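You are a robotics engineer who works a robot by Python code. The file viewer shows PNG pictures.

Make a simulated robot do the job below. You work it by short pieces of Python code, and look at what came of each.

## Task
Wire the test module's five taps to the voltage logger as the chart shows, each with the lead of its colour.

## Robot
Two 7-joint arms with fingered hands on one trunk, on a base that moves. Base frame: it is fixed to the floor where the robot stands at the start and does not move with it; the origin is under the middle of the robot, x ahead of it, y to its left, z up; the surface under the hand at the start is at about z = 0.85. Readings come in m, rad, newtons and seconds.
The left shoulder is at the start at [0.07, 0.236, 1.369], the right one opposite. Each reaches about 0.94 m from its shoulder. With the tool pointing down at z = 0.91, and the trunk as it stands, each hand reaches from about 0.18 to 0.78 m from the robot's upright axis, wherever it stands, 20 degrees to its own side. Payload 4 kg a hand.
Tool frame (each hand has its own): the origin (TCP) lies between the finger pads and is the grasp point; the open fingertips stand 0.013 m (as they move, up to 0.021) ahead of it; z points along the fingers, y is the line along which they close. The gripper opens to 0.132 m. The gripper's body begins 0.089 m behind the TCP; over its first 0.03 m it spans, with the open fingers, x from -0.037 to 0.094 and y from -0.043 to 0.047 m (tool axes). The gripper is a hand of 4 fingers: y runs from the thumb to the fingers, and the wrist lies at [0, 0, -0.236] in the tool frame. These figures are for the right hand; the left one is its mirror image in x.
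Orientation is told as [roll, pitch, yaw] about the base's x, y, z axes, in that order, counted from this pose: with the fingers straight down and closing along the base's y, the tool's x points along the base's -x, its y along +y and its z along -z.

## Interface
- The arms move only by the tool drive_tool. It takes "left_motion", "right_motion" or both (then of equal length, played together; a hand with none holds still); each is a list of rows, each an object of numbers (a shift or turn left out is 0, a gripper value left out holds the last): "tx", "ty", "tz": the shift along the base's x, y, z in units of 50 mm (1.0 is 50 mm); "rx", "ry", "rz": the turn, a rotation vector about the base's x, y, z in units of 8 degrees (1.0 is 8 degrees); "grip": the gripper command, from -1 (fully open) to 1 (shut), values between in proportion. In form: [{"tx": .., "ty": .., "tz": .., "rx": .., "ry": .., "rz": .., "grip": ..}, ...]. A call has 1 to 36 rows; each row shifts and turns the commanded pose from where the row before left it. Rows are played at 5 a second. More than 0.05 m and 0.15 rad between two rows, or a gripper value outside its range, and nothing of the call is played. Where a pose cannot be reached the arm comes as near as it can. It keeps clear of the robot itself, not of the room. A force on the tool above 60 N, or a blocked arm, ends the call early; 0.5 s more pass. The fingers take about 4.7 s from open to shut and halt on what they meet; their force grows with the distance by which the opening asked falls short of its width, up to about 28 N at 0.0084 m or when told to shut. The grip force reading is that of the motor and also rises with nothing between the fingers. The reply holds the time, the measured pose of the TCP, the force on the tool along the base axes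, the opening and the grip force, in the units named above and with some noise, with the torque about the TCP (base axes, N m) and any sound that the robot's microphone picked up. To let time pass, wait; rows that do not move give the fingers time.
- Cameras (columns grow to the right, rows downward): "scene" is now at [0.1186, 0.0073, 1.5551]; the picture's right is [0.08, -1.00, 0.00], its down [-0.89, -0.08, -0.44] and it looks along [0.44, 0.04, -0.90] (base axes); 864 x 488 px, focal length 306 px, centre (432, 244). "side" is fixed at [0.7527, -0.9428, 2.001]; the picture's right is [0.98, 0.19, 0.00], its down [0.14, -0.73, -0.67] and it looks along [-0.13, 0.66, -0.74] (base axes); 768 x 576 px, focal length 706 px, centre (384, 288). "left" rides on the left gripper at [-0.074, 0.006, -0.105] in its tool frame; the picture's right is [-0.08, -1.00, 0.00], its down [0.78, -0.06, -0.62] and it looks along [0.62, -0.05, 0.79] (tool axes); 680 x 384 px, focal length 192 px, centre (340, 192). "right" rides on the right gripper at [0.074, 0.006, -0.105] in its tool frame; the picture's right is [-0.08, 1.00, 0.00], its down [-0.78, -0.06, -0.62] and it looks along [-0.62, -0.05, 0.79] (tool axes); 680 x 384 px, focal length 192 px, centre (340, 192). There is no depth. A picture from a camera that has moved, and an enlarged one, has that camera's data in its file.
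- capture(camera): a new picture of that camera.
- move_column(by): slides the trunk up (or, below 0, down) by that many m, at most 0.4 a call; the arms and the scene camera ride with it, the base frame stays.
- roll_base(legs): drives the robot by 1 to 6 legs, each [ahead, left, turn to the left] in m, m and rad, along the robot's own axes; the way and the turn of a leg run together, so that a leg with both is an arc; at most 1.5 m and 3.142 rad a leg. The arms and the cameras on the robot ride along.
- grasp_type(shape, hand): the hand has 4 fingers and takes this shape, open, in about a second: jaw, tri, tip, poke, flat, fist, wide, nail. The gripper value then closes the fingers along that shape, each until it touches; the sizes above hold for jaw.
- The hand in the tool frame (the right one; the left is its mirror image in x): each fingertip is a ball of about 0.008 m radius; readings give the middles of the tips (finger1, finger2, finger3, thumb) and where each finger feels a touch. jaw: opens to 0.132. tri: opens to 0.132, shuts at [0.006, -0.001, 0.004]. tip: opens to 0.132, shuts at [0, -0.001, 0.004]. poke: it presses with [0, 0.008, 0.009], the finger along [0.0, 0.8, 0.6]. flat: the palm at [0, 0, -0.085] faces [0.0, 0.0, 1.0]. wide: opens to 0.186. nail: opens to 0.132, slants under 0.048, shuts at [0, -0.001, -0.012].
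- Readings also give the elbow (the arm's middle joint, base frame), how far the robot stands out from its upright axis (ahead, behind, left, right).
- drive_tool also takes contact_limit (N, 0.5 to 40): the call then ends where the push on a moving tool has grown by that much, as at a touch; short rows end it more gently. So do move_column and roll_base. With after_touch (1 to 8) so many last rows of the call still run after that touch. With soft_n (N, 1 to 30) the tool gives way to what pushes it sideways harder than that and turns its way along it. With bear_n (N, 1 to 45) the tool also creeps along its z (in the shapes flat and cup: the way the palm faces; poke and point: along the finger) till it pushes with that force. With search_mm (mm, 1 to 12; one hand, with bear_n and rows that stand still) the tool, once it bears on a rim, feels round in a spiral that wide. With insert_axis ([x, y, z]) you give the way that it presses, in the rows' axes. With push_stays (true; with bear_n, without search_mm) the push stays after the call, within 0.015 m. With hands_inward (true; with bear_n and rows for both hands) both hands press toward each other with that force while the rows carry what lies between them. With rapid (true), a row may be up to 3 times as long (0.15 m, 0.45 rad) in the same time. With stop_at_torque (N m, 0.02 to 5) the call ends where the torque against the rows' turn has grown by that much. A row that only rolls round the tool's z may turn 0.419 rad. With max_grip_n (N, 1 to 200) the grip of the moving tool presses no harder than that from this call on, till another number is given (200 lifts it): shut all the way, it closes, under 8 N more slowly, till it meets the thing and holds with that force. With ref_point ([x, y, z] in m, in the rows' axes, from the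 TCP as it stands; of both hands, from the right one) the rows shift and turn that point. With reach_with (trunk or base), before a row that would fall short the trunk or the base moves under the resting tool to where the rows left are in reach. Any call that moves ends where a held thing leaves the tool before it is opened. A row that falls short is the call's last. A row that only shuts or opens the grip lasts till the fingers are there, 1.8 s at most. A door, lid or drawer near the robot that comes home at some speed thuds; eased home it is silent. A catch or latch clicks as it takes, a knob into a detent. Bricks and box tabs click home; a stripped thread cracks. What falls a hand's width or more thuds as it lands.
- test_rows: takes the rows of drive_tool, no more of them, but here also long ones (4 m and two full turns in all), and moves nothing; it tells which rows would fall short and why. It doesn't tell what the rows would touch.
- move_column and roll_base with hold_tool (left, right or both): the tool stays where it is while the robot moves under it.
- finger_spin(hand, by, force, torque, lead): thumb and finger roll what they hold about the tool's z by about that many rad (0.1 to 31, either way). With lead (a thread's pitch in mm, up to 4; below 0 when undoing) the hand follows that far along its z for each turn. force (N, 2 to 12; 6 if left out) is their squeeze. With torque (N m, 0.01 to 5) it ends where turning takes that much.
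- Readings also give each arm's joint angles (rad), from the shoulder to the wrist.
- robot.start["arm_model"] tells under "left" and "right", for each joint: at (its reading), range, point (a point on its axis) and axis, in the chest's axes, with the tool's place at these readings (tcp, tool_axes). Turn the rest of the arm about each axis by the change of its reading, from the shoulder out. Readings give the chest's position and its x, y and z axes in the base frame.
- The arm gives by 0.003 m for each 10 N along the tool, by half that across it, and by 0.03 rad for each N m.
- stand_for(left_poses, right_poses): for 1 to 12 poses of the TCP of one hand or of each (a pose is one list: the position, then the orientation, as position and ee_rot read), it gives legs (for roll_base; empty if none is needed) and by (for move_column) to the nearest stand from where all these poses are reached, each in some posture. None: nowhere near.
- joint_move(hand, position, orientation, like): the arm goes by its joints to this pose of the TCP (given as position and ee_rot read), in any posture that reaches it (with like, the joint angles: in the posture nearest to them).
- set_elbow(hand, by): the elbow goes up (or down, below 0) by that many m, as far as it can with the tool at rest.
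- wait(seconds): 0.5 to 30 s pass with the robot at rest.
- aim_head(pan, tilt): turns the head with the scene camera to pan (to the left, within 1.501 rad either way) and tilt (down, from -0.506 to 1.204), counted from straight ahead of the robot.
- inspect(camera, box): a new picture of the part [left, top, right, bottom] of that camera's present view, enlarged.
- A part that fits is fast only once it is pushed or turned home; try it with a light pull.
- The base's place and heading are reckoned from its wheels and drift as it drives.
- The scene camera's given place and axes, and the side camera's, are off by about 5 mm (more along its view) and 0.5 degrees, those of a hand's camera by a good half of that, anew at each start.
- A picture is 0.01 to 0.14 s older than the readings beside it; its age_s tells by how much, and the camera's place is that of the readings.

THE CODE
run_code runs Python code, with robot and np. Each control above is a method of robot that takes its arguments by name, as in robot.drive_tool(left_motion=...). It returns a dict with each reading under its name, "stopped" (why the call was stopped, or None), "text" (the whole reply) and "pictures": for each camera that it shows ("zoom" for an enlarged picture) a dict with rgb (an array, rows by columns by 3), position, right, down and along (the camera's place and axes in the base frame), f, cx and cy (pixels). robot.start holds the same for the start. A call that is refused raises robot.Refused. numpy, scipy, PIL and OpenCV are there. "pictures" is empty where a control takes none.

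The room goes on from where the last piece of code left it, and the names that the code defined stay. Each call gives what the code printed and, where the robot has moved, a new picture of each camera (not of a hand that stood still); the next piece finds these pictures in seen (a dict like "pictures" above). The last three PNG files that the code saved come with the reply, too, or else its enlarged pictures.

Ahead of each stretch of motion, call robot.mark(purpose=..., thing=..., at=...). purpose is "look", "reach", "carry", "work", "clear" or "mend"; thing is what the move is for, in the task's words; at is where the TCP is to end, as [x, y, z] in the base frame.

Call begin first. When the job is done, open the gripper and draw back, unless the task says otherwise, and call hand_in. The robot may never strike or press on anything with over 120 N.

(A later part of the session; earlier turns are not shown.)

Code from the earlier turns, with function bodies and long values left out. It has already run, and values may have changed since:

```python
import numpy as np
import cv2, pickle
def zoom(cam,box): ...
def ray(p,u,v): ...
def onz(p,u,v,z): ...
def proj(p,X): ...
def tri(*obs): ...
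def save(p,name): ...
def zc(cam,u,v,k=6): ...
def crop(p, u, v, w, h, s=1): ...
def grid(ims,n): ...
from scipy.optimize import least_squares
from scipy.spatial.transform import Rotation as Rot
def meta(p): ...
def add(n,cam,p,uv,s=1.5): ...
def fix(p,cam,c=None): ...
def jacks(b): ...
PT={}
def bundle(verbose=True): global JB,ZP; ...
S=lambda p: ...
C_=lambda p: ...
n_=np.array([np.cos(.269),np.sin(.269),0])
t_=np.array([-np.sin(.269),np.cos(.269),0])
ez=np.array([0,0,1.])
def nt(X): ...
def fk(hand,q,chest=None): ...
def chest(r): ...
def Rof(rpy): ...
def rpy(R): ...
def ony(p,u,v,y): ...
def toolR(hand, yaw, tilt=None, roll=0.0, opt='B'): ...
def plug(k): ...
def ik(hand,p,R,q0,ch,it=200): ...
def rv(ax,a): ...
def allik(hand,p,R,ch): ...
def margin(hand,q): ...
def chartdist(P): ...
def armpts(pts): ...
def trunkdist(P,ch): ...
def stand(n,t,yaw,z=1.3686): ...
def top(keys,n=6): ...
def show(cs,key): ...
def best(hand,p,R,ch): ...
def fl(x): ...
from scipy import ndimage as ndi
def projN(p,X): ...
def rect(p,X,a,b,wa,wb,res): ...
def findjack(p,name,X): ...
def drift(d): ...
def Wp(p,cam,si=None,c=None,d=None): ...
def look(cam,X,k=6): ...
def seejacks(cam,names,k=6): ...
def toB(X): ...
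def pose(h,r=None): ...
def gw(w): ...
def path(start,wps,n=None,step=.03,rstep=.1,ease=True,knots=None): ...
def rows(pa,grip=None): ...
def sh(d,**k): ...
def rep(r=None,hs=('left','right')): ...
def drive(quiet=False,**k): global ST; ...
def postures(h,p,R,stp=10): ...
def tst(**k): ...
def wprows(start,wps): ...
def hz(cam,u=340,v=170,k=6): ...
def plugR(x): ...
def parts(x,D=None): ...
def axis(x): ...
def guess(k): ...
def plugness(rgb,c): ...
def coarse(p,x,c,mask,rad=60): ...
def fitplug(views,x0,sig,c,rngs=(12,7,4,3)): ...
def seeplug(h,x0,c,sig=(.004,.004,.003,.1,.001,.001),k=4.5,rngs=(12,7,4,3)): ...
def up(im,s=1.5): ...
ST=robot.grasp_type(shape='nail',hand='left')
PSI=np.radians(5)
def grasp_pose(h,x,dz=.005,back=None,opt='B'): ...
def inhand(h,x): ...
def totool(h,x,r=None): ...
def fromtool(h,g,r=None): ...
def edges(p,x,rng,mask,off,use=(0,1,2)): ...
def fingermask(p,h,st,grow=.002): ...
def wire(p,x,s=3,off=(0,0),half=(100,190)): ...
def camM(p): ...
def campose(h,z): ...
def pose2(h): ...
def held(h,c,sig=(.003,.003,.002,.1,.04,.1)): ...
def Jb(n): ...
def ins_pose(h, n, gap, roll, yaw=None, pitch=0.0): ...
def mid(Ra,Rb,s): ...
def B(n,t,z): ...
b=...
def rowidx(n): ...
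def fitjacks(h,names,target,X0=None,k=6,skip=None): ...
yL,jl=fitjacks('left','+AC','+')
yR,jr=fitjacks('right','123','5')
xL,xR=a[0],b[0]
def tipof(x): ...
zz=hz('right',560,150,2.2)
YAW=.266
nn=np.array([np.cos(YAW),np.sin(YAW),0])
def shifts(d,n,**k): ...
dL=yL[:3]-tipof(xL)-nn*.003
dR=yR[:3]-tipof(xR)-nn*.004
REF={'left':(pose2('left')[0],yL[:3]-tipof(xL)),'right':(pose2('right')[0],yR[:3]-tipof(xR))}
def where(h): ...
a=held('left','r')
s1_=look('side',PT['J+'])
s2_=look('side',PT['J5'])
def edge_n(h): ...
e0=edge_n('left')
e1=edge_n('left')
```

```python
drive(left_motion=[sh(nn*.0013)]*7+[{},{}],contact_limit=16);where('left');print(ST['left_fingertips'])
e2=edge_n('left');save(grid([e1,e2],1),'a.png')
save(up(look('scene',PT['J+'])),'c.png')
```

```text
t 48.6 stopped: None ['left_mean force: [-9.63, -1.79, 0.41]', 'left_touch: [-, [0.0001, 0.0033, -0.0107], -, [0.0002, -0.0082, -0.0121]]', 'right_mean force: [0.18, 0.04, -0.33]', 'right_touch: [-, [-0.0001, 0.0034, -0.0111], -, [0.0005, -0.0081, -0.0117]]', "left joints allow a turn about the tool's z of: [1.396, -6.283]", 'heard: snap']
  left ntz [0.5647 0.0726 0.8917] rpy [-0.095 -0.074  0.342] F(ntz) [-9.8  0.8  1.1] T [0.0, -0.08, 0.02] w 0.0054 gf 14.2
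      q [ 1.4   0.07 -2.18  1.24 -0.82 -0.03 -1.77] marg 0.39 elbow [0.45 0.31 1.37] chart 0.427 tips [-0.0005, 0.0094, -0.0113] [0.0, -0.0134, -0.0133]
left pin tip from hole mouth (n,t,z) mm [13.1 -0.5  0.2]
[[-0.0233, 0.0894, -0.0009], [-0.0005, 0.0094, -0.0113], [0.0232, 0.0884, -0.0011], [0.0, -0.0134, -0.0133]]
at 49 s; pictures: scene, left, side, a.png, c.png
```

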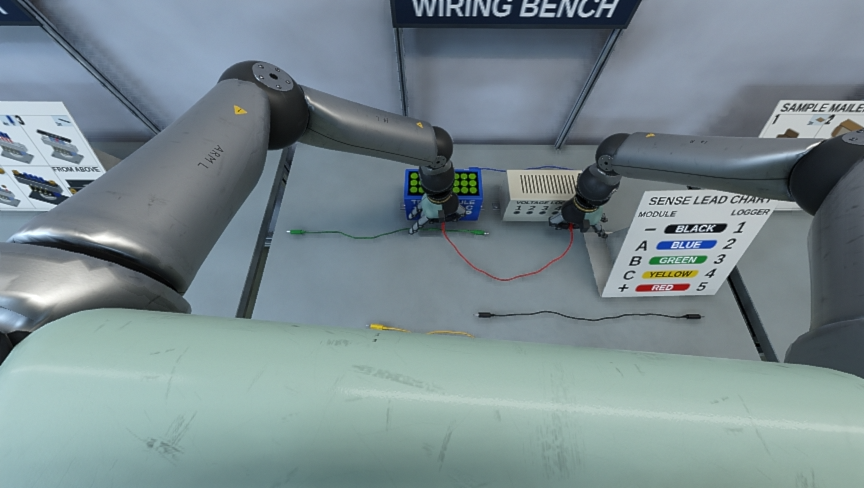

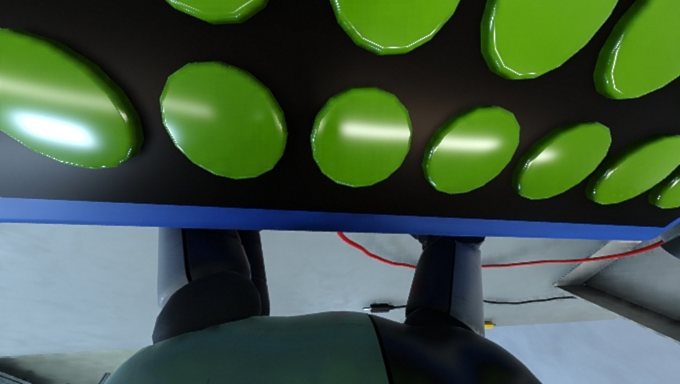

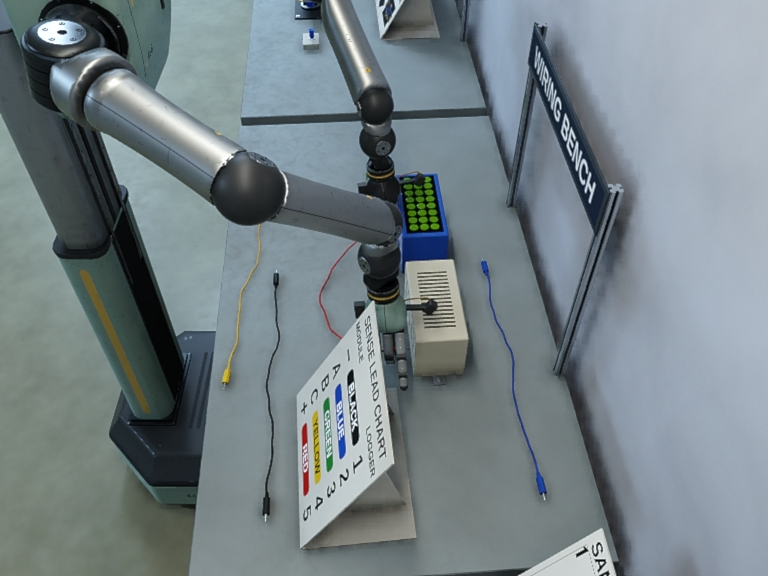

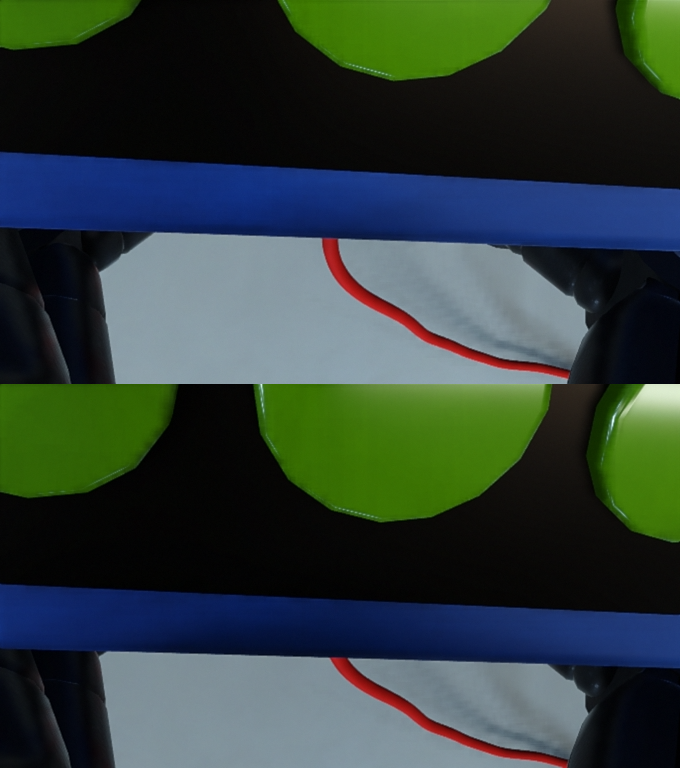

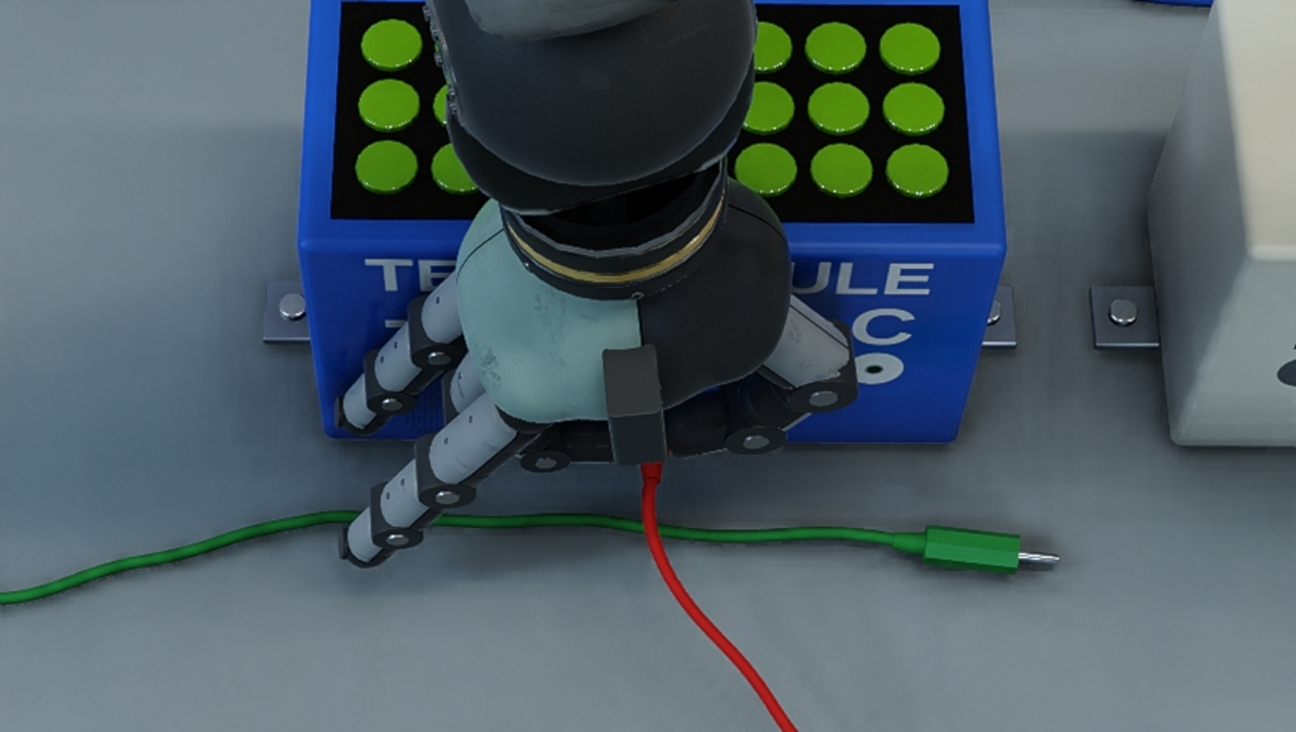

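```python
drive(left_motion=[sh(-nn*.003),sh(-nn*.0025),{},{},{}]);where('left')
def sidecheck(h,n):
    z=look('side',PT['J'+n]);u,v=projN(S(z),PT['J'+n]);return crop(z,u-10,v,140,140,6)
save(sidecheck('right','5'),'a.png');where('right')
```

```text
t 49.7 stopped: None ['left_mean force: [-1.71, 0.52, -0.05]', 'left_touch: [-, [0.0002, 0.0042, -0.0108], -, [0.0003, -0.0082, -0.0108]]', 'right_mean force: [-0.2, 0.21, -0.32]', 'right_touch: [-, [0.0002, 0.0042, -0.0107], -, [-0.0006, -0.008, -0.0123]]', "left joints allow a turn about the tool's z of: [1.396, -6.283]"]
  left ntz [0.5659 0.0713 0.8908] rpy [-0.094 -0.075  0.345] F(ntz) [-1.7  0.6  0.1] T [0.02, -0.02, 0.01] w 0.0053 gf 13.6
      q [ 1.4   0.08 -2.17  1.25 -0.82 -0.04 -1.76] marg 0.39 elbow [0.45 0.31 1.37] chart 0.429 tips [-0.0005, 0.0094, -0.0113] [0.0, -0.0134, -0.0133]
left pin tip from hole mouth (n,t,z) mm [13.6 -1.3 -0.2]
right pin tip from hole mouth (n,t,z) mm [-4.1  1.9 -1.8]
at 50 s; pictures: scene, side, a.png
```

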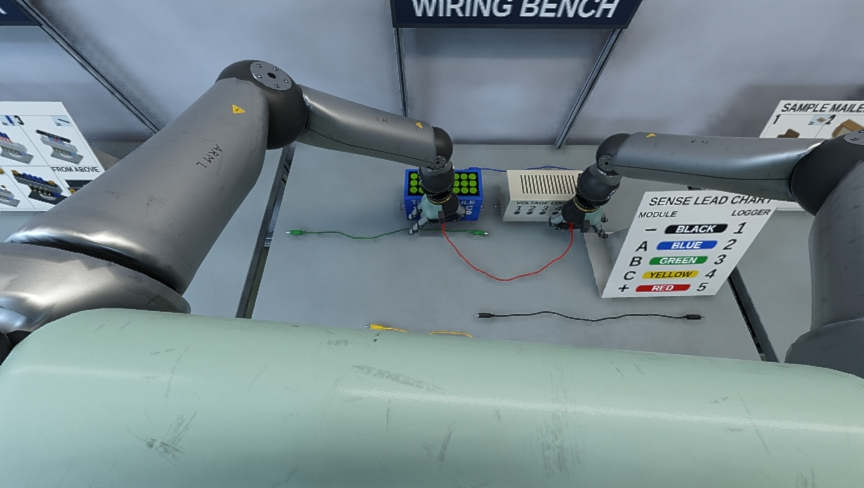

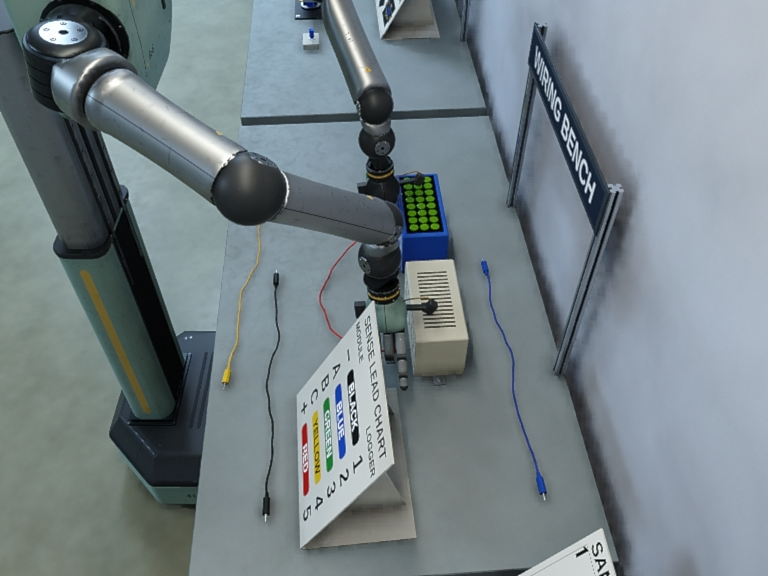

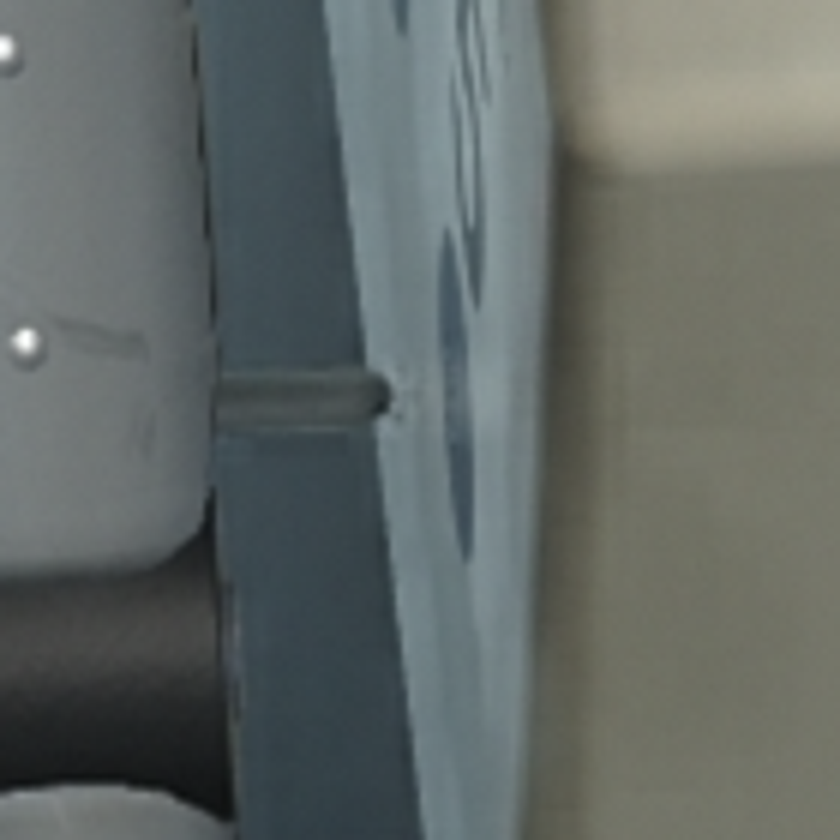

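```python
def scenecheck(n,refs,gap,roll,c=None):
    offs=[]
    z=look('scene',PT['J'+n]+t_*(.03 if n in '345' else 0));p=Wp(z,'scene')
    for m in refs:
        uv,im,inf=findjack(p,m,PT['J'+m]);offs.append(uv-projN(p,PT['J'+m]))
    off=np.mean(offs,0);print(np.array(offs))
    J=np.mean([PT['J'+m]+(rowidx(m)-rowidx(n))*.036*t_ for m in refs],0)
    x=np.r_[J-n_*(gap+.014),.269,0,-np.radians(roll)]
    print('px per mm n,t,z',[projN(p,x[:3]+d*.001)-projN(p,x[:3]) for d in(n_,t_,ez)])
    return wire(p,x,7,off,(60,60))
save(scenecheck('5','23',.0036,8),'a.png')
```

```text
[[-0.9517  1.5076]
 [-0.8175  1.7135]]
px per mm n,t,z [array([-0.4049, -1.8615]), array([-2.1547, -0.0103]), array([ 0.8719, -1.0937])]
at 50 s; pictures: a.png
```

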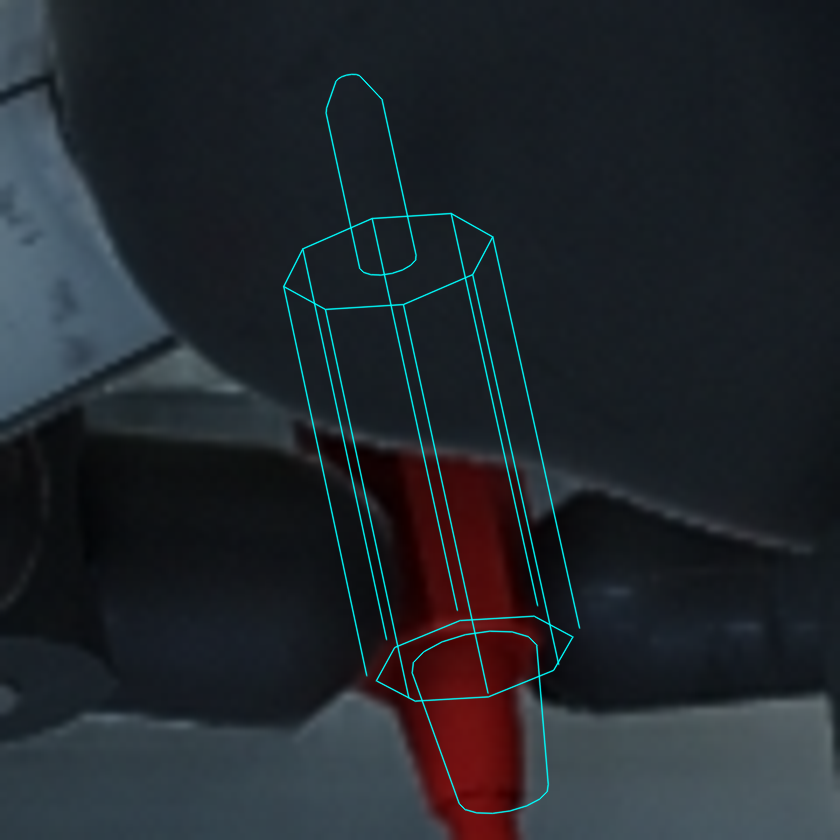

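```python
drive(left_motion=[sh(-nn*.0032),{},{},{}],right_motion=[sh(-t_*.0011+ez*.0014+nn*.001),{},{},{}]);where('left');where('right')
robot.mark(purpose='work',thing='red plug into logger jack 5',at=fl(pose('right')[0]+nn*.017))
drive(left_motion=[sh(nn*.002)]+[{}]*4,right_motion=[sh(nn*.0013)]*5,contact_limit=4.5);where('right')
save(sidecheck('right','5'),'a.png')
```

```text
t 51.4 stopped: None ['left_mean force: [4.0, 1.07, -0.71]', 'left_touch: [-, [-0.0003, 0.0049, -0.0109], -, [0.0004, -0.0078, -0.0114]]', 'right_mean force: [-0.05, -0.13, -0.13]', 'right_touch: [-, [0.0005, 0.0043, -0.0112], -, [0.0003, -0.0086, -0.0115]]', "left joints allow a turn about the tool's z of: [1.396, -6.283]", "right joints allow a turn about the tool's z of: [6.283, -0.698]"]
  left ntz [0.5644 0.0718 0.8915] rpy [-0.095 -0.076  0.347] F(ntz) [ 4.2 -0.6 -1. ] T [-0.02, 0.03, -0.02] w 0.0055 gf 13.7
      q [ 1.4   0.08 -2.17  1.26 -0.82 -0.05 -1.76] marg 0.39 elbow [0.45 0.31 1.37] chart 0.428 tips [-0.0005, 0.0094, -0.0113] [0.0, -0.0134, -0.0133]
  right ntz [ 0.5479 -0.2815  0.8921] rpy [ 0.169  0.091 -2.932] F(ntz) [0.  0.9 0.2] T [0.0, -0.02, 0.03] w 0.007 gf 7.5
      q [ 1.39  0.67 -2.12  1.37 -0.94 -0.21 -2.42] marg 0.44 elbow [ 0.34 -0.35  1.38] chart 0.092 tips [0.0004, 0.0093, -0.0107] [-0.0001, -0.015, -0.0137]
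left pin tip from hole mouth (n,t,z) mm [12.4 -0.5  0.8]
right pin tip from hole mouth (n,t,z) mm [-2.3  1.5  0.3]
t 52.7 stopped: None ['left_touch: [-, [-0.0002, 0.004, -0.0103], -, [-0.0005, -0.0079, -0.0106]]', 'right_touch: [-, [0.0003, 0.0038, -0.0105], -, [-0.0002, -0.0078, -0.0118]]', "left joints allow a turn about the tool's z of: [1.396, -6.283]", "right joints allow a turn about the tool's z of: [6.283, -0.698]"]
  left ntz [0.5645 0.0719 0.8911] rpy [-0.095 -0.076  0.347] F(ntz) [ 3.1 -0.5  0.7] T [-0.03, 0.02, 0.02] w 0.0055 gf 13.9
      q [ 1.4   0.08 -2.17  1.26 -0.82 -0.05 -1.76] marg 0.39 elbow [0.45 0.31 1.37] chart 0.428 tips [-0.0005, 0.0094, -0.0113] [0.0, -0.0134, -0.0133]
  right ntz [ 0.5533 -0.2831  0.891 ] rpy [ 0.172  0.092 -2.931] F(ntz) [-2.8  0.5 -0.2] T [0.0, -0.01, 0.0] w 0.007 gf 8.5
      q [ 1.39  0.66 -2.12  1.34 -0.94 -0.19 -2.42] marg 0.45 elbow [ 0.34 -0.35  1.38] chart 0.093 tips [0.0004, 0.0093, -0.0107] [-0.0001, -0.015, -0.0137]
right pin tip from hole mouth (n,t,z) mm [3.6 1.2 0.1]
at 53 s; pictures: scene, right, side, a.png
```

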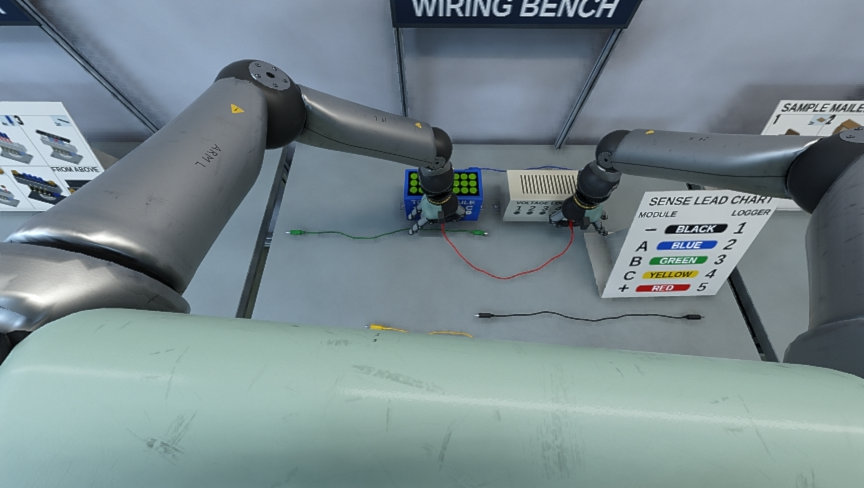

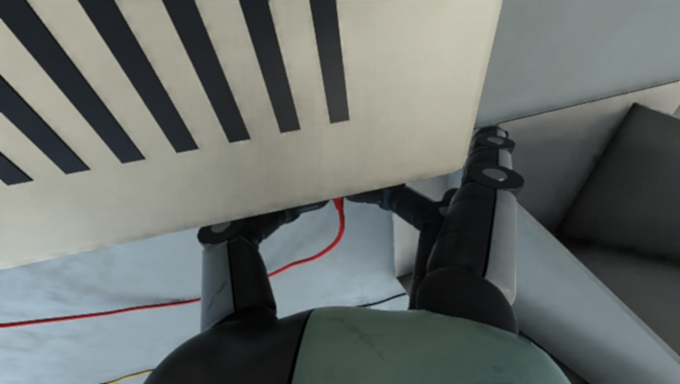

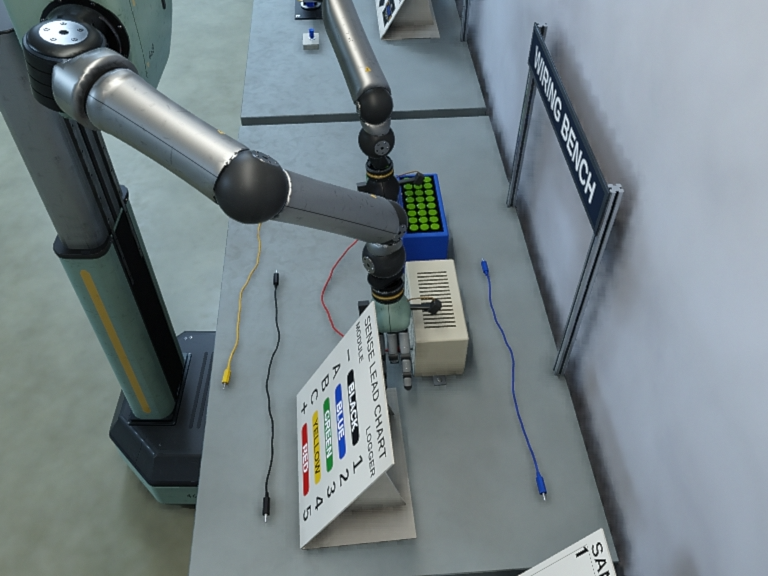

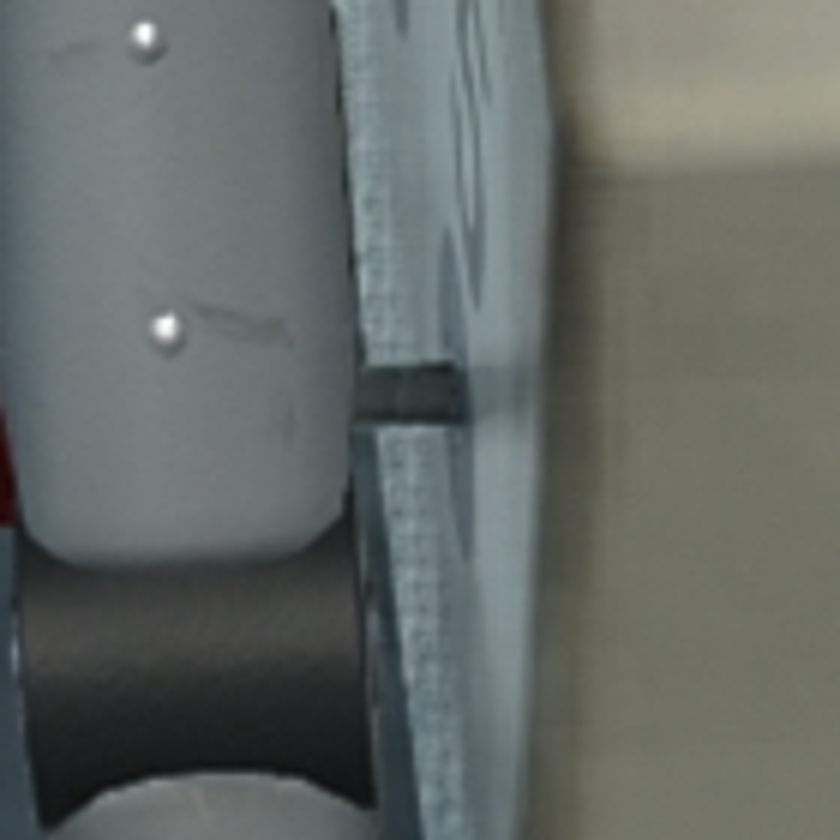

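```python
def fn(h): return float(np.array(ST.get(h+'_mean force',ST[h+'_contact_force']))@nn)
drive(right_motion=[sh(nn*.001,grip=1)]+[sh(nn*.002)]*7+[{},{}],contact_limit=18,max_grip_n=14);where('right')
if 'snap' in ST['text']:
    d=.0032+max(0,-fn('right'))*.0005
    drive(right_motion=[sh(-nn*d/3)]*3+[{},{}]);where('right')
```

```text
t 54.9 stopped: None ['left_mean force: [3.6, 1.21, -0.55]', 'left_touch: [-, [0.0001, 0.0035, -0.0102], -, [-0.0004, -0.0086, -0.0108]]', 'right_mean force: [-8.76, -2.28, 0.79]', 'right_touch: [-, [-0.0003, 0.0042, -0.0104], -, [-0.0007, -0.0084, -0.0118]]', "right joints allow a turn about the tool's z of: [6.283, -0.698]", 'heard: snap']
  right ntz [ 0.5643 -0.283   0.8915] rpy [ 0.172  0.09  -2.927] F(ntz) [-9.4  0.6  0.1] T [0.03, -0.09, 0.04] w 0.0055 gf 14.0
      q [ 1.38  0.62 -2.12  1.28 -0.94 -0.16 -2.44] marg 0.45 elbow [ 0.35 -0.34  1.38] chart 0.095 tips [-0.0004, 0.0094, -0.0113] [-0.0001, -0.015, -0.0137]
right pin tip from hole mouth (n,t,z) mm [14.8  1.1  0.2]
t 56.0 stopped: None ['left_mean force: [2.47, 0.47, 0.23]', 'left_touch: [-, [0.0004, 0.0041, -0.0111], -, [-0.0008, -0.0084, -0.0114]]', 'right_mean force: [2.71, 0.42, -1.76]', 'right_touch: [-, [0.0006, 0.0041, -0.0105], -, [-0.0003, -0.0084, -0.0112]]', "right joints allow a turn about the tool's z of: [6.283, -0.698]"]
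  right ntz [ 0.564  -0.2826  0.8925] rpy [ 0.169  0.092 -2.93 ] F(ntz) [ 4.  -0.4 -1.9] T [0.02, 0.04, 0.0] w 0.0055 gf 14.9
      q [ 1.39  0.64 -2.12  1.31 -0.94 -0.18 -2.44] marg 0.45 elbow [ 0.35 -0.35  1.38] chart 0.095 tips [-0.0004, 0.0094, -0.0113] [-0.0001, -0.015, -0.0137]
right pin tip from hole mouth (n,t,z) mm [13.7  1.4  0.7]
at 56 s; pictures: scene, right, side
```

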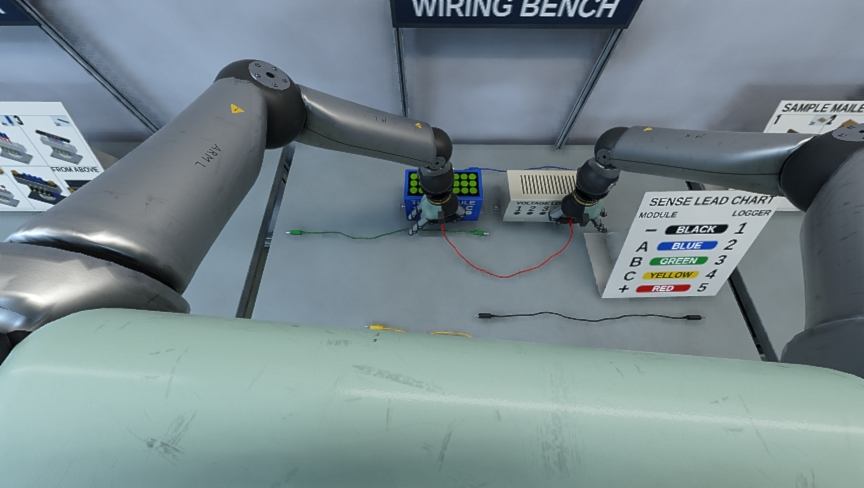

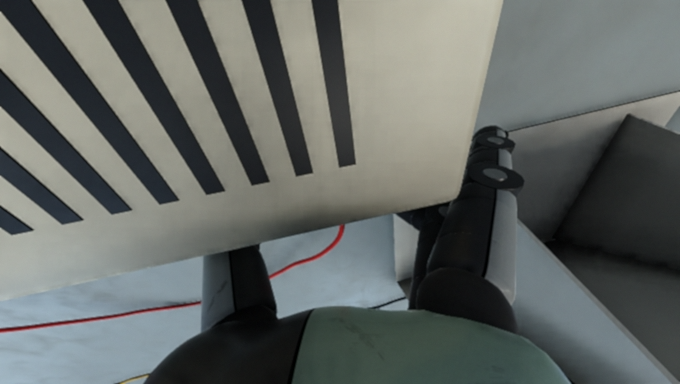

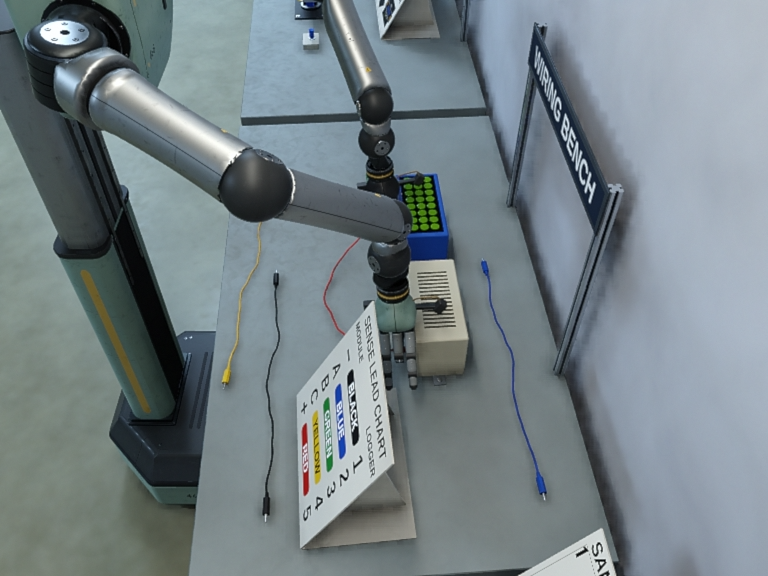

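```python
OPEN=gw(.023)
sl,sr=pose2('left'),pose2('right')
robot.mark(purpose='clear',thing='red lead',at=fl(B(.515,.10,.96)))
ml=[sh(nn*.0012,grip=OPEN),{},{},{}];mr=[sh(nn*.0012,grip=OPEN),{},{},{}]
drive(left_motion=ml,right_motion=mr)
if min(ST['left_gripper_width'],ST['right_gripper_width'])>.018:
    ml=rows(path(sl,[(sl[0]-sl[1][:,2]*.022-nn*.002,sl[1]),(B(.515,.10,.96),sl[1])],n=7,knots=[0,.3,1]))
    mr=rows(path(sr,[(sr[0]-sr[1][:,2]*.022-nn*.002,sr[1]),(B(.515,-.205,.95),sr[1])],n=7,knots=[0,.3,1]))
    drive(left_motion=ml,right_motion=mr)
save(up(zoom('scene',[390,170,620,300])),'a.png');save(zoom('side',[290,130,470,400]),'b.png')
```

```text
t 57.4 stopped: None ['left_mean force: [0.49, 0.25, 0.21]', 'right_mean force: [0.64, 0.38, -0.2]', "left joints allow a turn about the tool's z of: [1.396, -6.283]", "right joints allow a turn about the tool's z of: [6.283, -0.698]"]
  left ntz [0.5637 0.0738 0.8896] rpy [-0.093 -0.076  0.344] F(ntz) [ 0.6 -0.2 -0.6] T [0.02, -0.02, -0.02] w 0.0247 gf 0.0
      q [ 1.4   0.08 -2.17  1.25 -0.82 -0.04 -1.76] marg 0.39 elbow [0.45 0.31 1.37] chart 0.428 tips [-0.0001, 0.0199, -0.0104] [-0.0002, -0.0213, -0.0129]
  right ntz [ 0.5614 -0.2836  0.8915] rpy [ 0.17   0.091 -2.931] F(ntz) [ 0.3 -0.7  0.3] T [-0.02, 0.01, 0.0] w 0.0225 gf 0.1
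      q [ 1.39  0.64 -2.12  1.3  -0.94 -0.17 -2.44] marg 0.45 elbow [ 0.34 -0.34  1.38] chart 0.095 tips [-0.0007, 0.0186, -0.0111] [-0.0002, -0.0216, -0.0132]
t 59.5 stopped: None ["left joints allow a turn about the tool's z of: [1.571, -4.887]", "right joints allow a turn about the tool's z of: [5.236, -1.047]"]
  left ntz [0.517  0.0986 0.9622] rpy [-0.094 -0.075  0.346] F(ntz) [-0.2  0.1  0.5] T [-0.02, 0.01, 0.01] w 0.025 gf 0.1
      q [ 1.54  0.24 -2.11  1.66 -0.93 -0.15 -1.6 ] marg 0.45 elbow [0.45 0.36 1.42] chart 0.463 tips [-0.0001, 0.0199, -0.0104] [-0.0002, -0.0213, -0.0129]
  right ntz [ 0.5139 -0.2067  0.949 ] rpy [ 0.17   0.091 -2.931] F(ntz) [-0.6 -0.6 -0.1] T [0.02, 0.01, 0.01] w 0.0231 gf 0.0
      q [ 1.47  0.66 -2.05  1.66 -1.13 -0.3  -2.14] marg 0.34 elbow [ 0.34 -0.35  1.4 ] chart 0.183 tips [-0.0007, 0.0186, -0.0111] [0.0001, -0.0216, -0.0121]
at 59 s; pictures: scene, right, left, side, a.png, b.png
```

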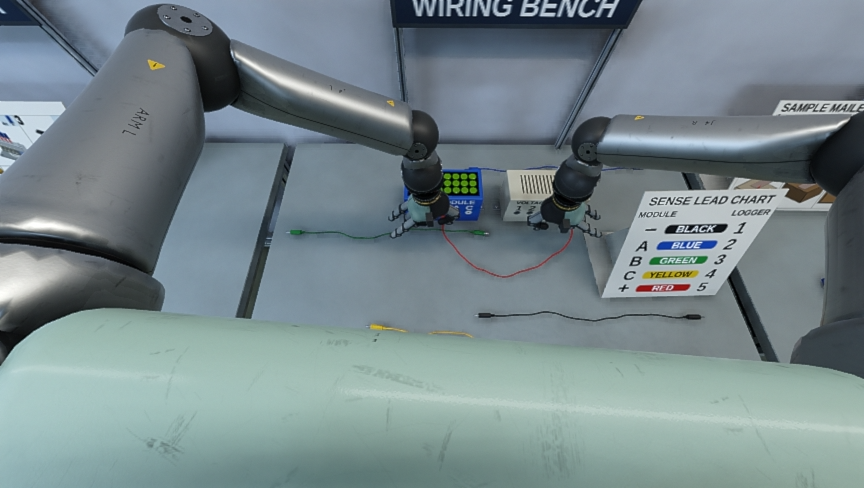

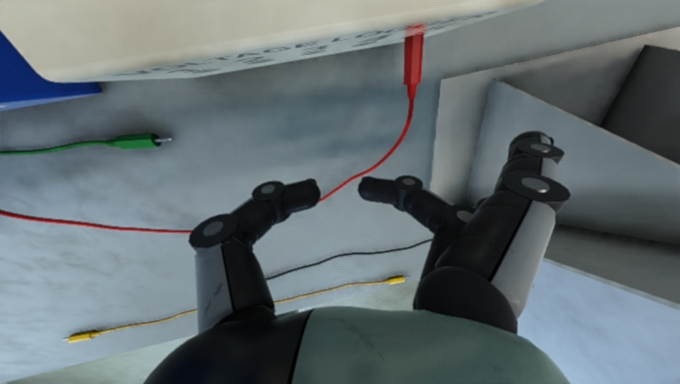

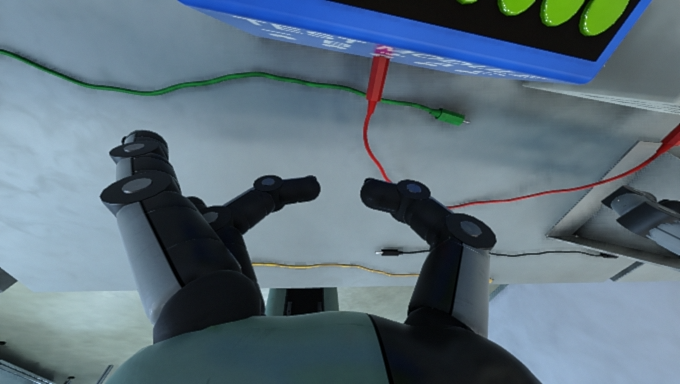

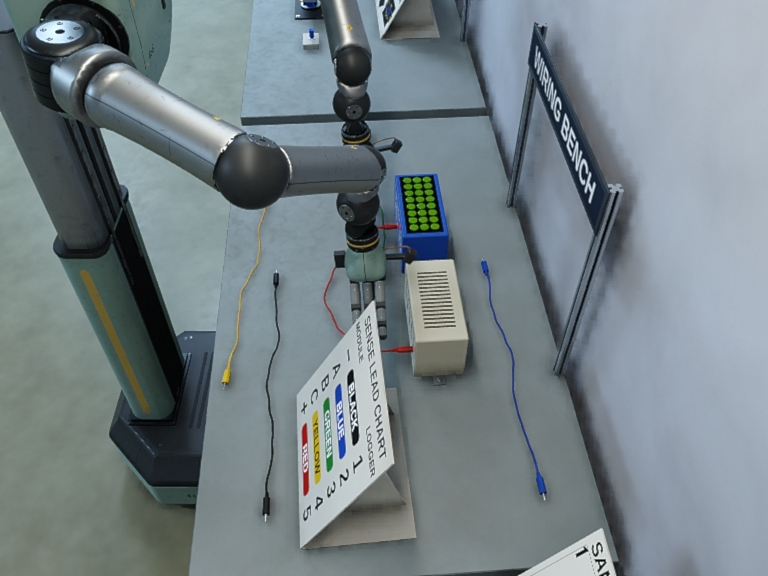

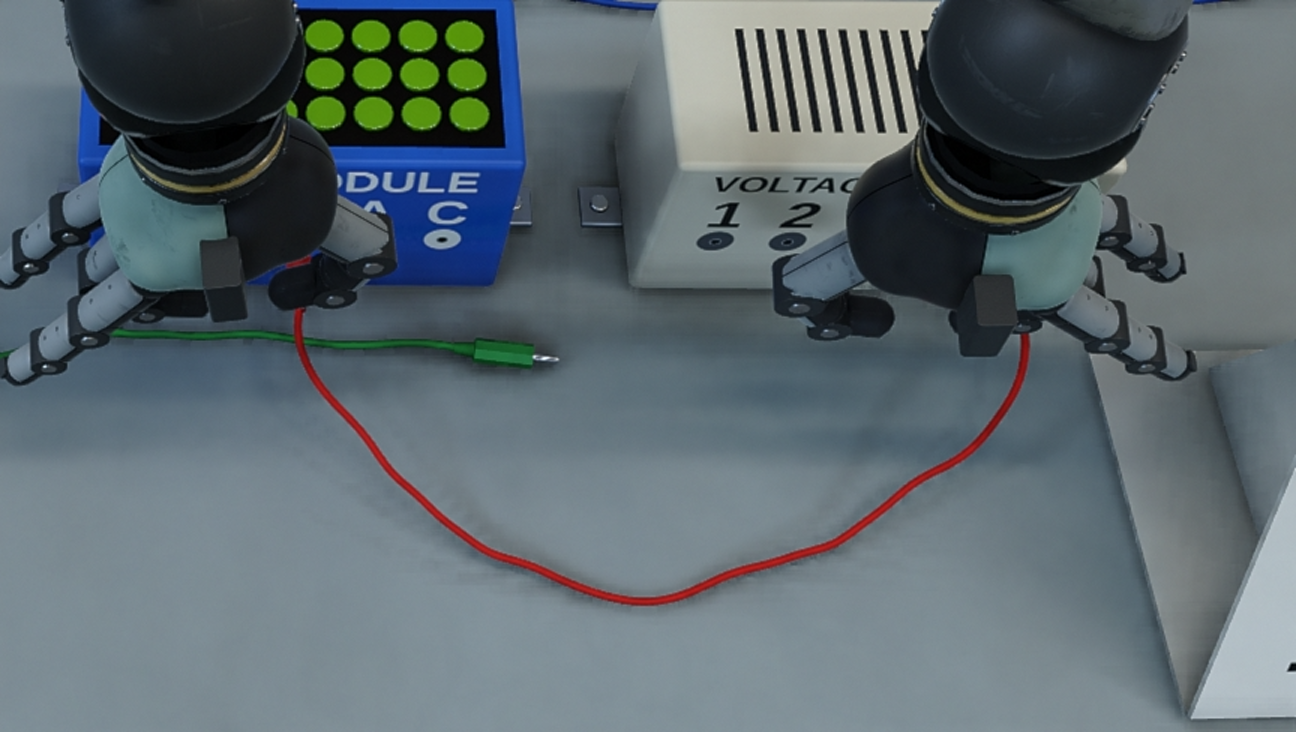

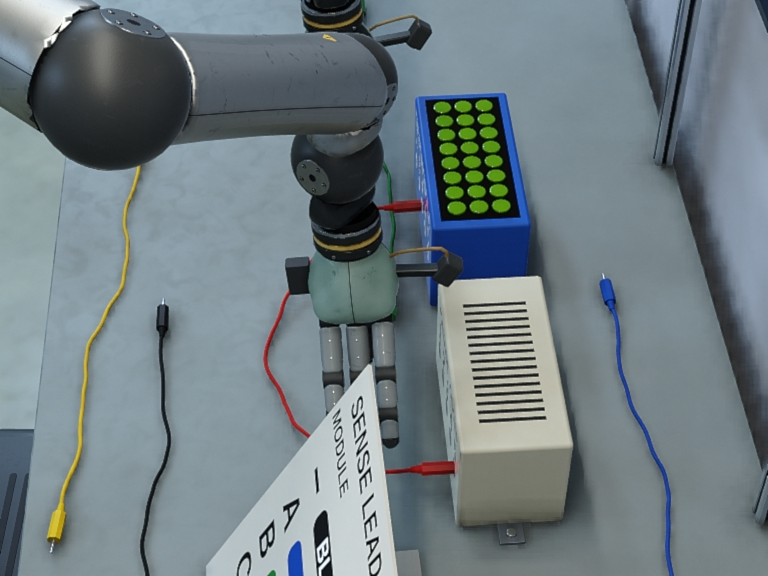

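```python
za=zoom('scene',[390,170,620,300]);zb=zoom('side',[290,130,470,400]);o,R=pose2('right')
for ua,ub in(((997/1.5,356/1.5),(290,294)),((1015/1.5,324/1.5),(286,264))):
    X,e=tri((Wp(za,'scene',1),*ua),(S(zb),*ub));print('side block corner in tool',R.T@(toB(X)-o),e)
for u,v in((400,480),(480,548),(520,563),(560,582),(640,601),(830,545),(915,483)): print(nt(onz(fix(za,'scene'),u/1.5,v/1.5,.85)))
TIP=np.array([0,-.002,-.0118]);BACK=.0248
xg=guess('gL');xy=guess('yR')
tg=grasp_pose('left',xg,opt='A');ty=grasp_pose('right',xy)
def Rz(a): return Rot.from_euler('z',a,degrees=True).as_matrix()
sl,sr=pose2('left'),pose2('right');HOV=ez*.022
Rv=toolR('left',0,tilt=0)
pl=path(sl,[(B(.50,.22,1.0),Rz(107)@Rv),(B(.52,.40,.975),Rz(194)@Rv),(tg[0]+HOV,tg[1])],n=34,knots=[0,1/3,2/3,1],ease=False)
pr=path(sr,[(B(.37,-.205,.945),mid(sr[1],ty[1],.5)),(ty[0]+HOV,ty[1])],n=34,knots=[0,.5,1])
ml,mr=rows(pl),rows(pr);print(np.abs([list(r.values()) for r in ml]).max(0))
tst(left_motion=ml+[sh(-HOV)],right_motion=mr+[sh(-HOV)])
postures('left',*tg,12);print()
QA=toolR('left',YAW-PSI,roll=np.radians(12),opt='A');postures('left',Jb('B')-nn*.025,QA,12);print()
postures('right',*ty,12)
```

```text
side block corner in tool [-0.0554  0.0065 -0.1005] [0.00030022757417968684, 0.00030022757417982844]
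side block corner in tool [-0.0552  0.0058 -0.132 ] [0.0008434005510923782, 0.0008434005510923763]
[0.4807 0.0211 0.85  ]
[ 0.4449 -0.0166  0.85  ]
[ 0.4372 -0.0356  0.85  ]
[ 0.4275 -0.0542  0.85  ]
[ 0.4181 -0.0919  0.85  ]
[ 0.4474 -0.1872  0.85  ]
[ 0.4805 -0.234   0.85  ]
[0.1024 0.3598 0.255  0.0275 0.0828 0.9629]
every row is in reach
left fingertips at the last pose, as now bent (base frame): [[0.504, 0.608, 0.861], [0.419, 0.617, 0.859], [0.494, 0.653, 0.862], [0.378, 0.609, 0.859]]
right fingertips at the last pose, as now bent (base frame): [[0.189, -0.241, 0.865], [0.27, -0.212, 0.859], [0.187, -0.196, 0.859], [0.311, -0.209, 0.859]]
    [ 1.46 -0.03  2.5   1.35  0.56  0.04 -3.  ] 0.0 [0.45 0.31 1.38] 0.706
    [ 1.26 -0.2   2.08  1.29  0.86 -0.15 -2.7 ] 0.2 [0.43 0.27 1.33] 0.644
    [ 0.99 -0.28  1.57  1.22  1.11 -0.44 -2.4 ] 0.12 [0.39 0.24 1.26] 0.611
    [ 0.69 -0.24  1.02  1.17  1.27 -0.82 -2.1 ] 0.16 [0.33 0.26 1.19] 0.627
    [ 0.49 -0.12  0.59  1.16  1.28 -1.16 -1.8 ] 0.18 [0.29 0.3  1.15] 0.668
    [ 0.36 -0.02  0.36  1.21  1.15 -1.36 -1.5 ] 0.32 [0.26 0.33 1.13] 0.699
    [ 0.28  0.04  0.27  1.28  0.91 -1.45 -1.2 ] 0.44 [0.23 0.35 1.12] 0.718
    [ 0.21  0.07  0.26  1.34  0.61 -1.49 -0.9 ] 0.47 [0.21 0.36 1.12] 0.733
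    [ 0.18  0.09  0.29  1.38  0.28 -1.51 -0.6 ] 0.49 [0.2  0.37 1.11] 0.748
    [ 0.16  0.11  0.33  1.39 -0.06 -1.52 -0.3 ] 0.49 [0.19 0.38 1.11] 0.762
    [ 0.17  0.14  0.37  1.37 -0.4  -1.51  0.  ] 0.5 [0.2  0.39 1.12] 0.775
    [ 0.19  0.19  0.38  1.32 -0.72 -1.48  0.3 ] 0.52 [0.2  0.4  1.12] 0.788
    [ 0.22  0.26  0.33  1.25 -1.   -1.43  0.6 ] 0.46 [0.22 0.43 1.13] 0.805
    [ 0.26  0.38  0.19  1.19 -1.21 -1.3   0.9 ] 0.26 [0.23 0.46 1.15] 0.805
    [ 0.33  0.55 -0.12  1.16 -1.3  -1.05  1.2 ] 0.17 [0.24 0.5  1.18] 0.805
    [ 0.51  0.78 -0.67  1.18 -1.23 -0.68  1.5 ] 0.24 [0.27 0.55 1.23] 0.805
    [ 0.9   0.9  -1.44  1.25 -1.03 -0.32  1.8 ] 0.44 [0.32 0.57 1.3 ] 0.805
    [ 1.31  0.83 -2.18  1.31 -0.76 -0.07  2.1 ] 0.39 [0.36 0.55 1.37] 0.804

    [ 0.38 -0.4  -0.08  1.21  1.28 -1.42 -2.65] 0.0 [0.24 0.19 1.16] 0.434
    [ 0.31 -0.32 -0.19  1.29  1.04 -1.51 -2.35] 0.09 [0.23 0.21 1.15] 0.447
    [ 0.26 -0.27 -0.2   1.36  0.73 -1.55 -2.05] 0.13 [0.21 0.23 1.13] 0.466
    [ 0.23 -0.24 -0.17  1.41  0.39 -1.56 -1.75] 0.16 [0.2  0.24 1.13] 0.488
    [ 0.22 -0.23 -0.12  1.42  0.03 -1.57 -1.45] 0.17 [0.2  0.24 1.13] 0.495
    [ 0.23 -0.22 -0.06  1.41 -0.33 -1.56 -1.15] 0.18 [0.21 0.25 1.13] 0.495
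    [ 0.26 -0.2  -0.    1.37 -0.68 -1.55 -0.85] 0.2 [0.22 0.25 1.13] 0.495
    [ 0.32 -0.17  0.01  1.3  -0.99 -1.52 -0.55] 0.23 [0.24 0.26 1.13] 0.495
    [ 0.39 -0.11 -0.05  1.23 -1.24 -1.44 -0.25] 0.22 [0.26 0.28 1.14] 0.495
    [ 0.48  0.02 -0.26  1.17 -1.39 -1.24  0.05] 0.08 [0.29 0.32 1.15] 0.495
    [ 0.64  0.22 -0.71  1.19 -1.35 -0.87  0.35] 0.11 [0.33 0.37 1.19] 0.495
    [ 0.94  0.36 -1.31  1.25 -1.16 -0.44  0.65] 0.31 [0.39 0.4  1.26] 0.495
    [ 1.26  0.34 -1.88  1.33 -0.88 -0.13  0.95] 0.58 [0.43 0.4  1.34] 0.495
    [ 1.5   0.2  -2.35  1.39 -0.55  0.06  1.25] 0.21 [0.45 0.35 1.4 ] 0.495

    [-0.44 -0.21  0.63  2.03 -0.68 -1.53 -3.  ] 0.0 [-0.05 -0.07  1.13] 0.24
    [-0.37 -0.22  0.74  1.99 -1.09 -1.55 -2.7 ] 0.18 [-0.03 -0.07  1.12] 0.24
    [-0.46  0.71  0.01  1.95 -1.4  -0.98 -1.35] 0.07 [-0.04 -0.36  1.2 ] 0.24
    [-0.01  1.2  -0.84  2.   -0.98 -0.72 -1.05] 0.48 [ 0.06 -0.45  1.3 ] 0.24
    [ 1.32  1.11 -2.5   2.03 -0.57 -0.56 -0.75] 0.06 [ 0.21 -0.45  1.38] 0.24
    [-0.43  0.02  0.11  1.97  1.31 -1.57  1.85] 0.15 [-0.05 -0.14  1.12] 0.24
    [-0.48 -0.05  0.2   2.01  0.9  -1.54  2.15] 0.35 [-0.06 -0.11  1.13] 0.24
    [-0.51 -0.11  0.3   2.04  0.49 -1.53  2.45] 0.29 [-0.07 -0.1   1.13] 0.24
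    [-0.52 -0.16  0.42  2.05  0.07 -1.52  2.75] 0.24 [-0.07 -0.08  1.13] 0.24
at 59 s; pictures: scene, side, 296_zoom.png, 297_zoom.png
```

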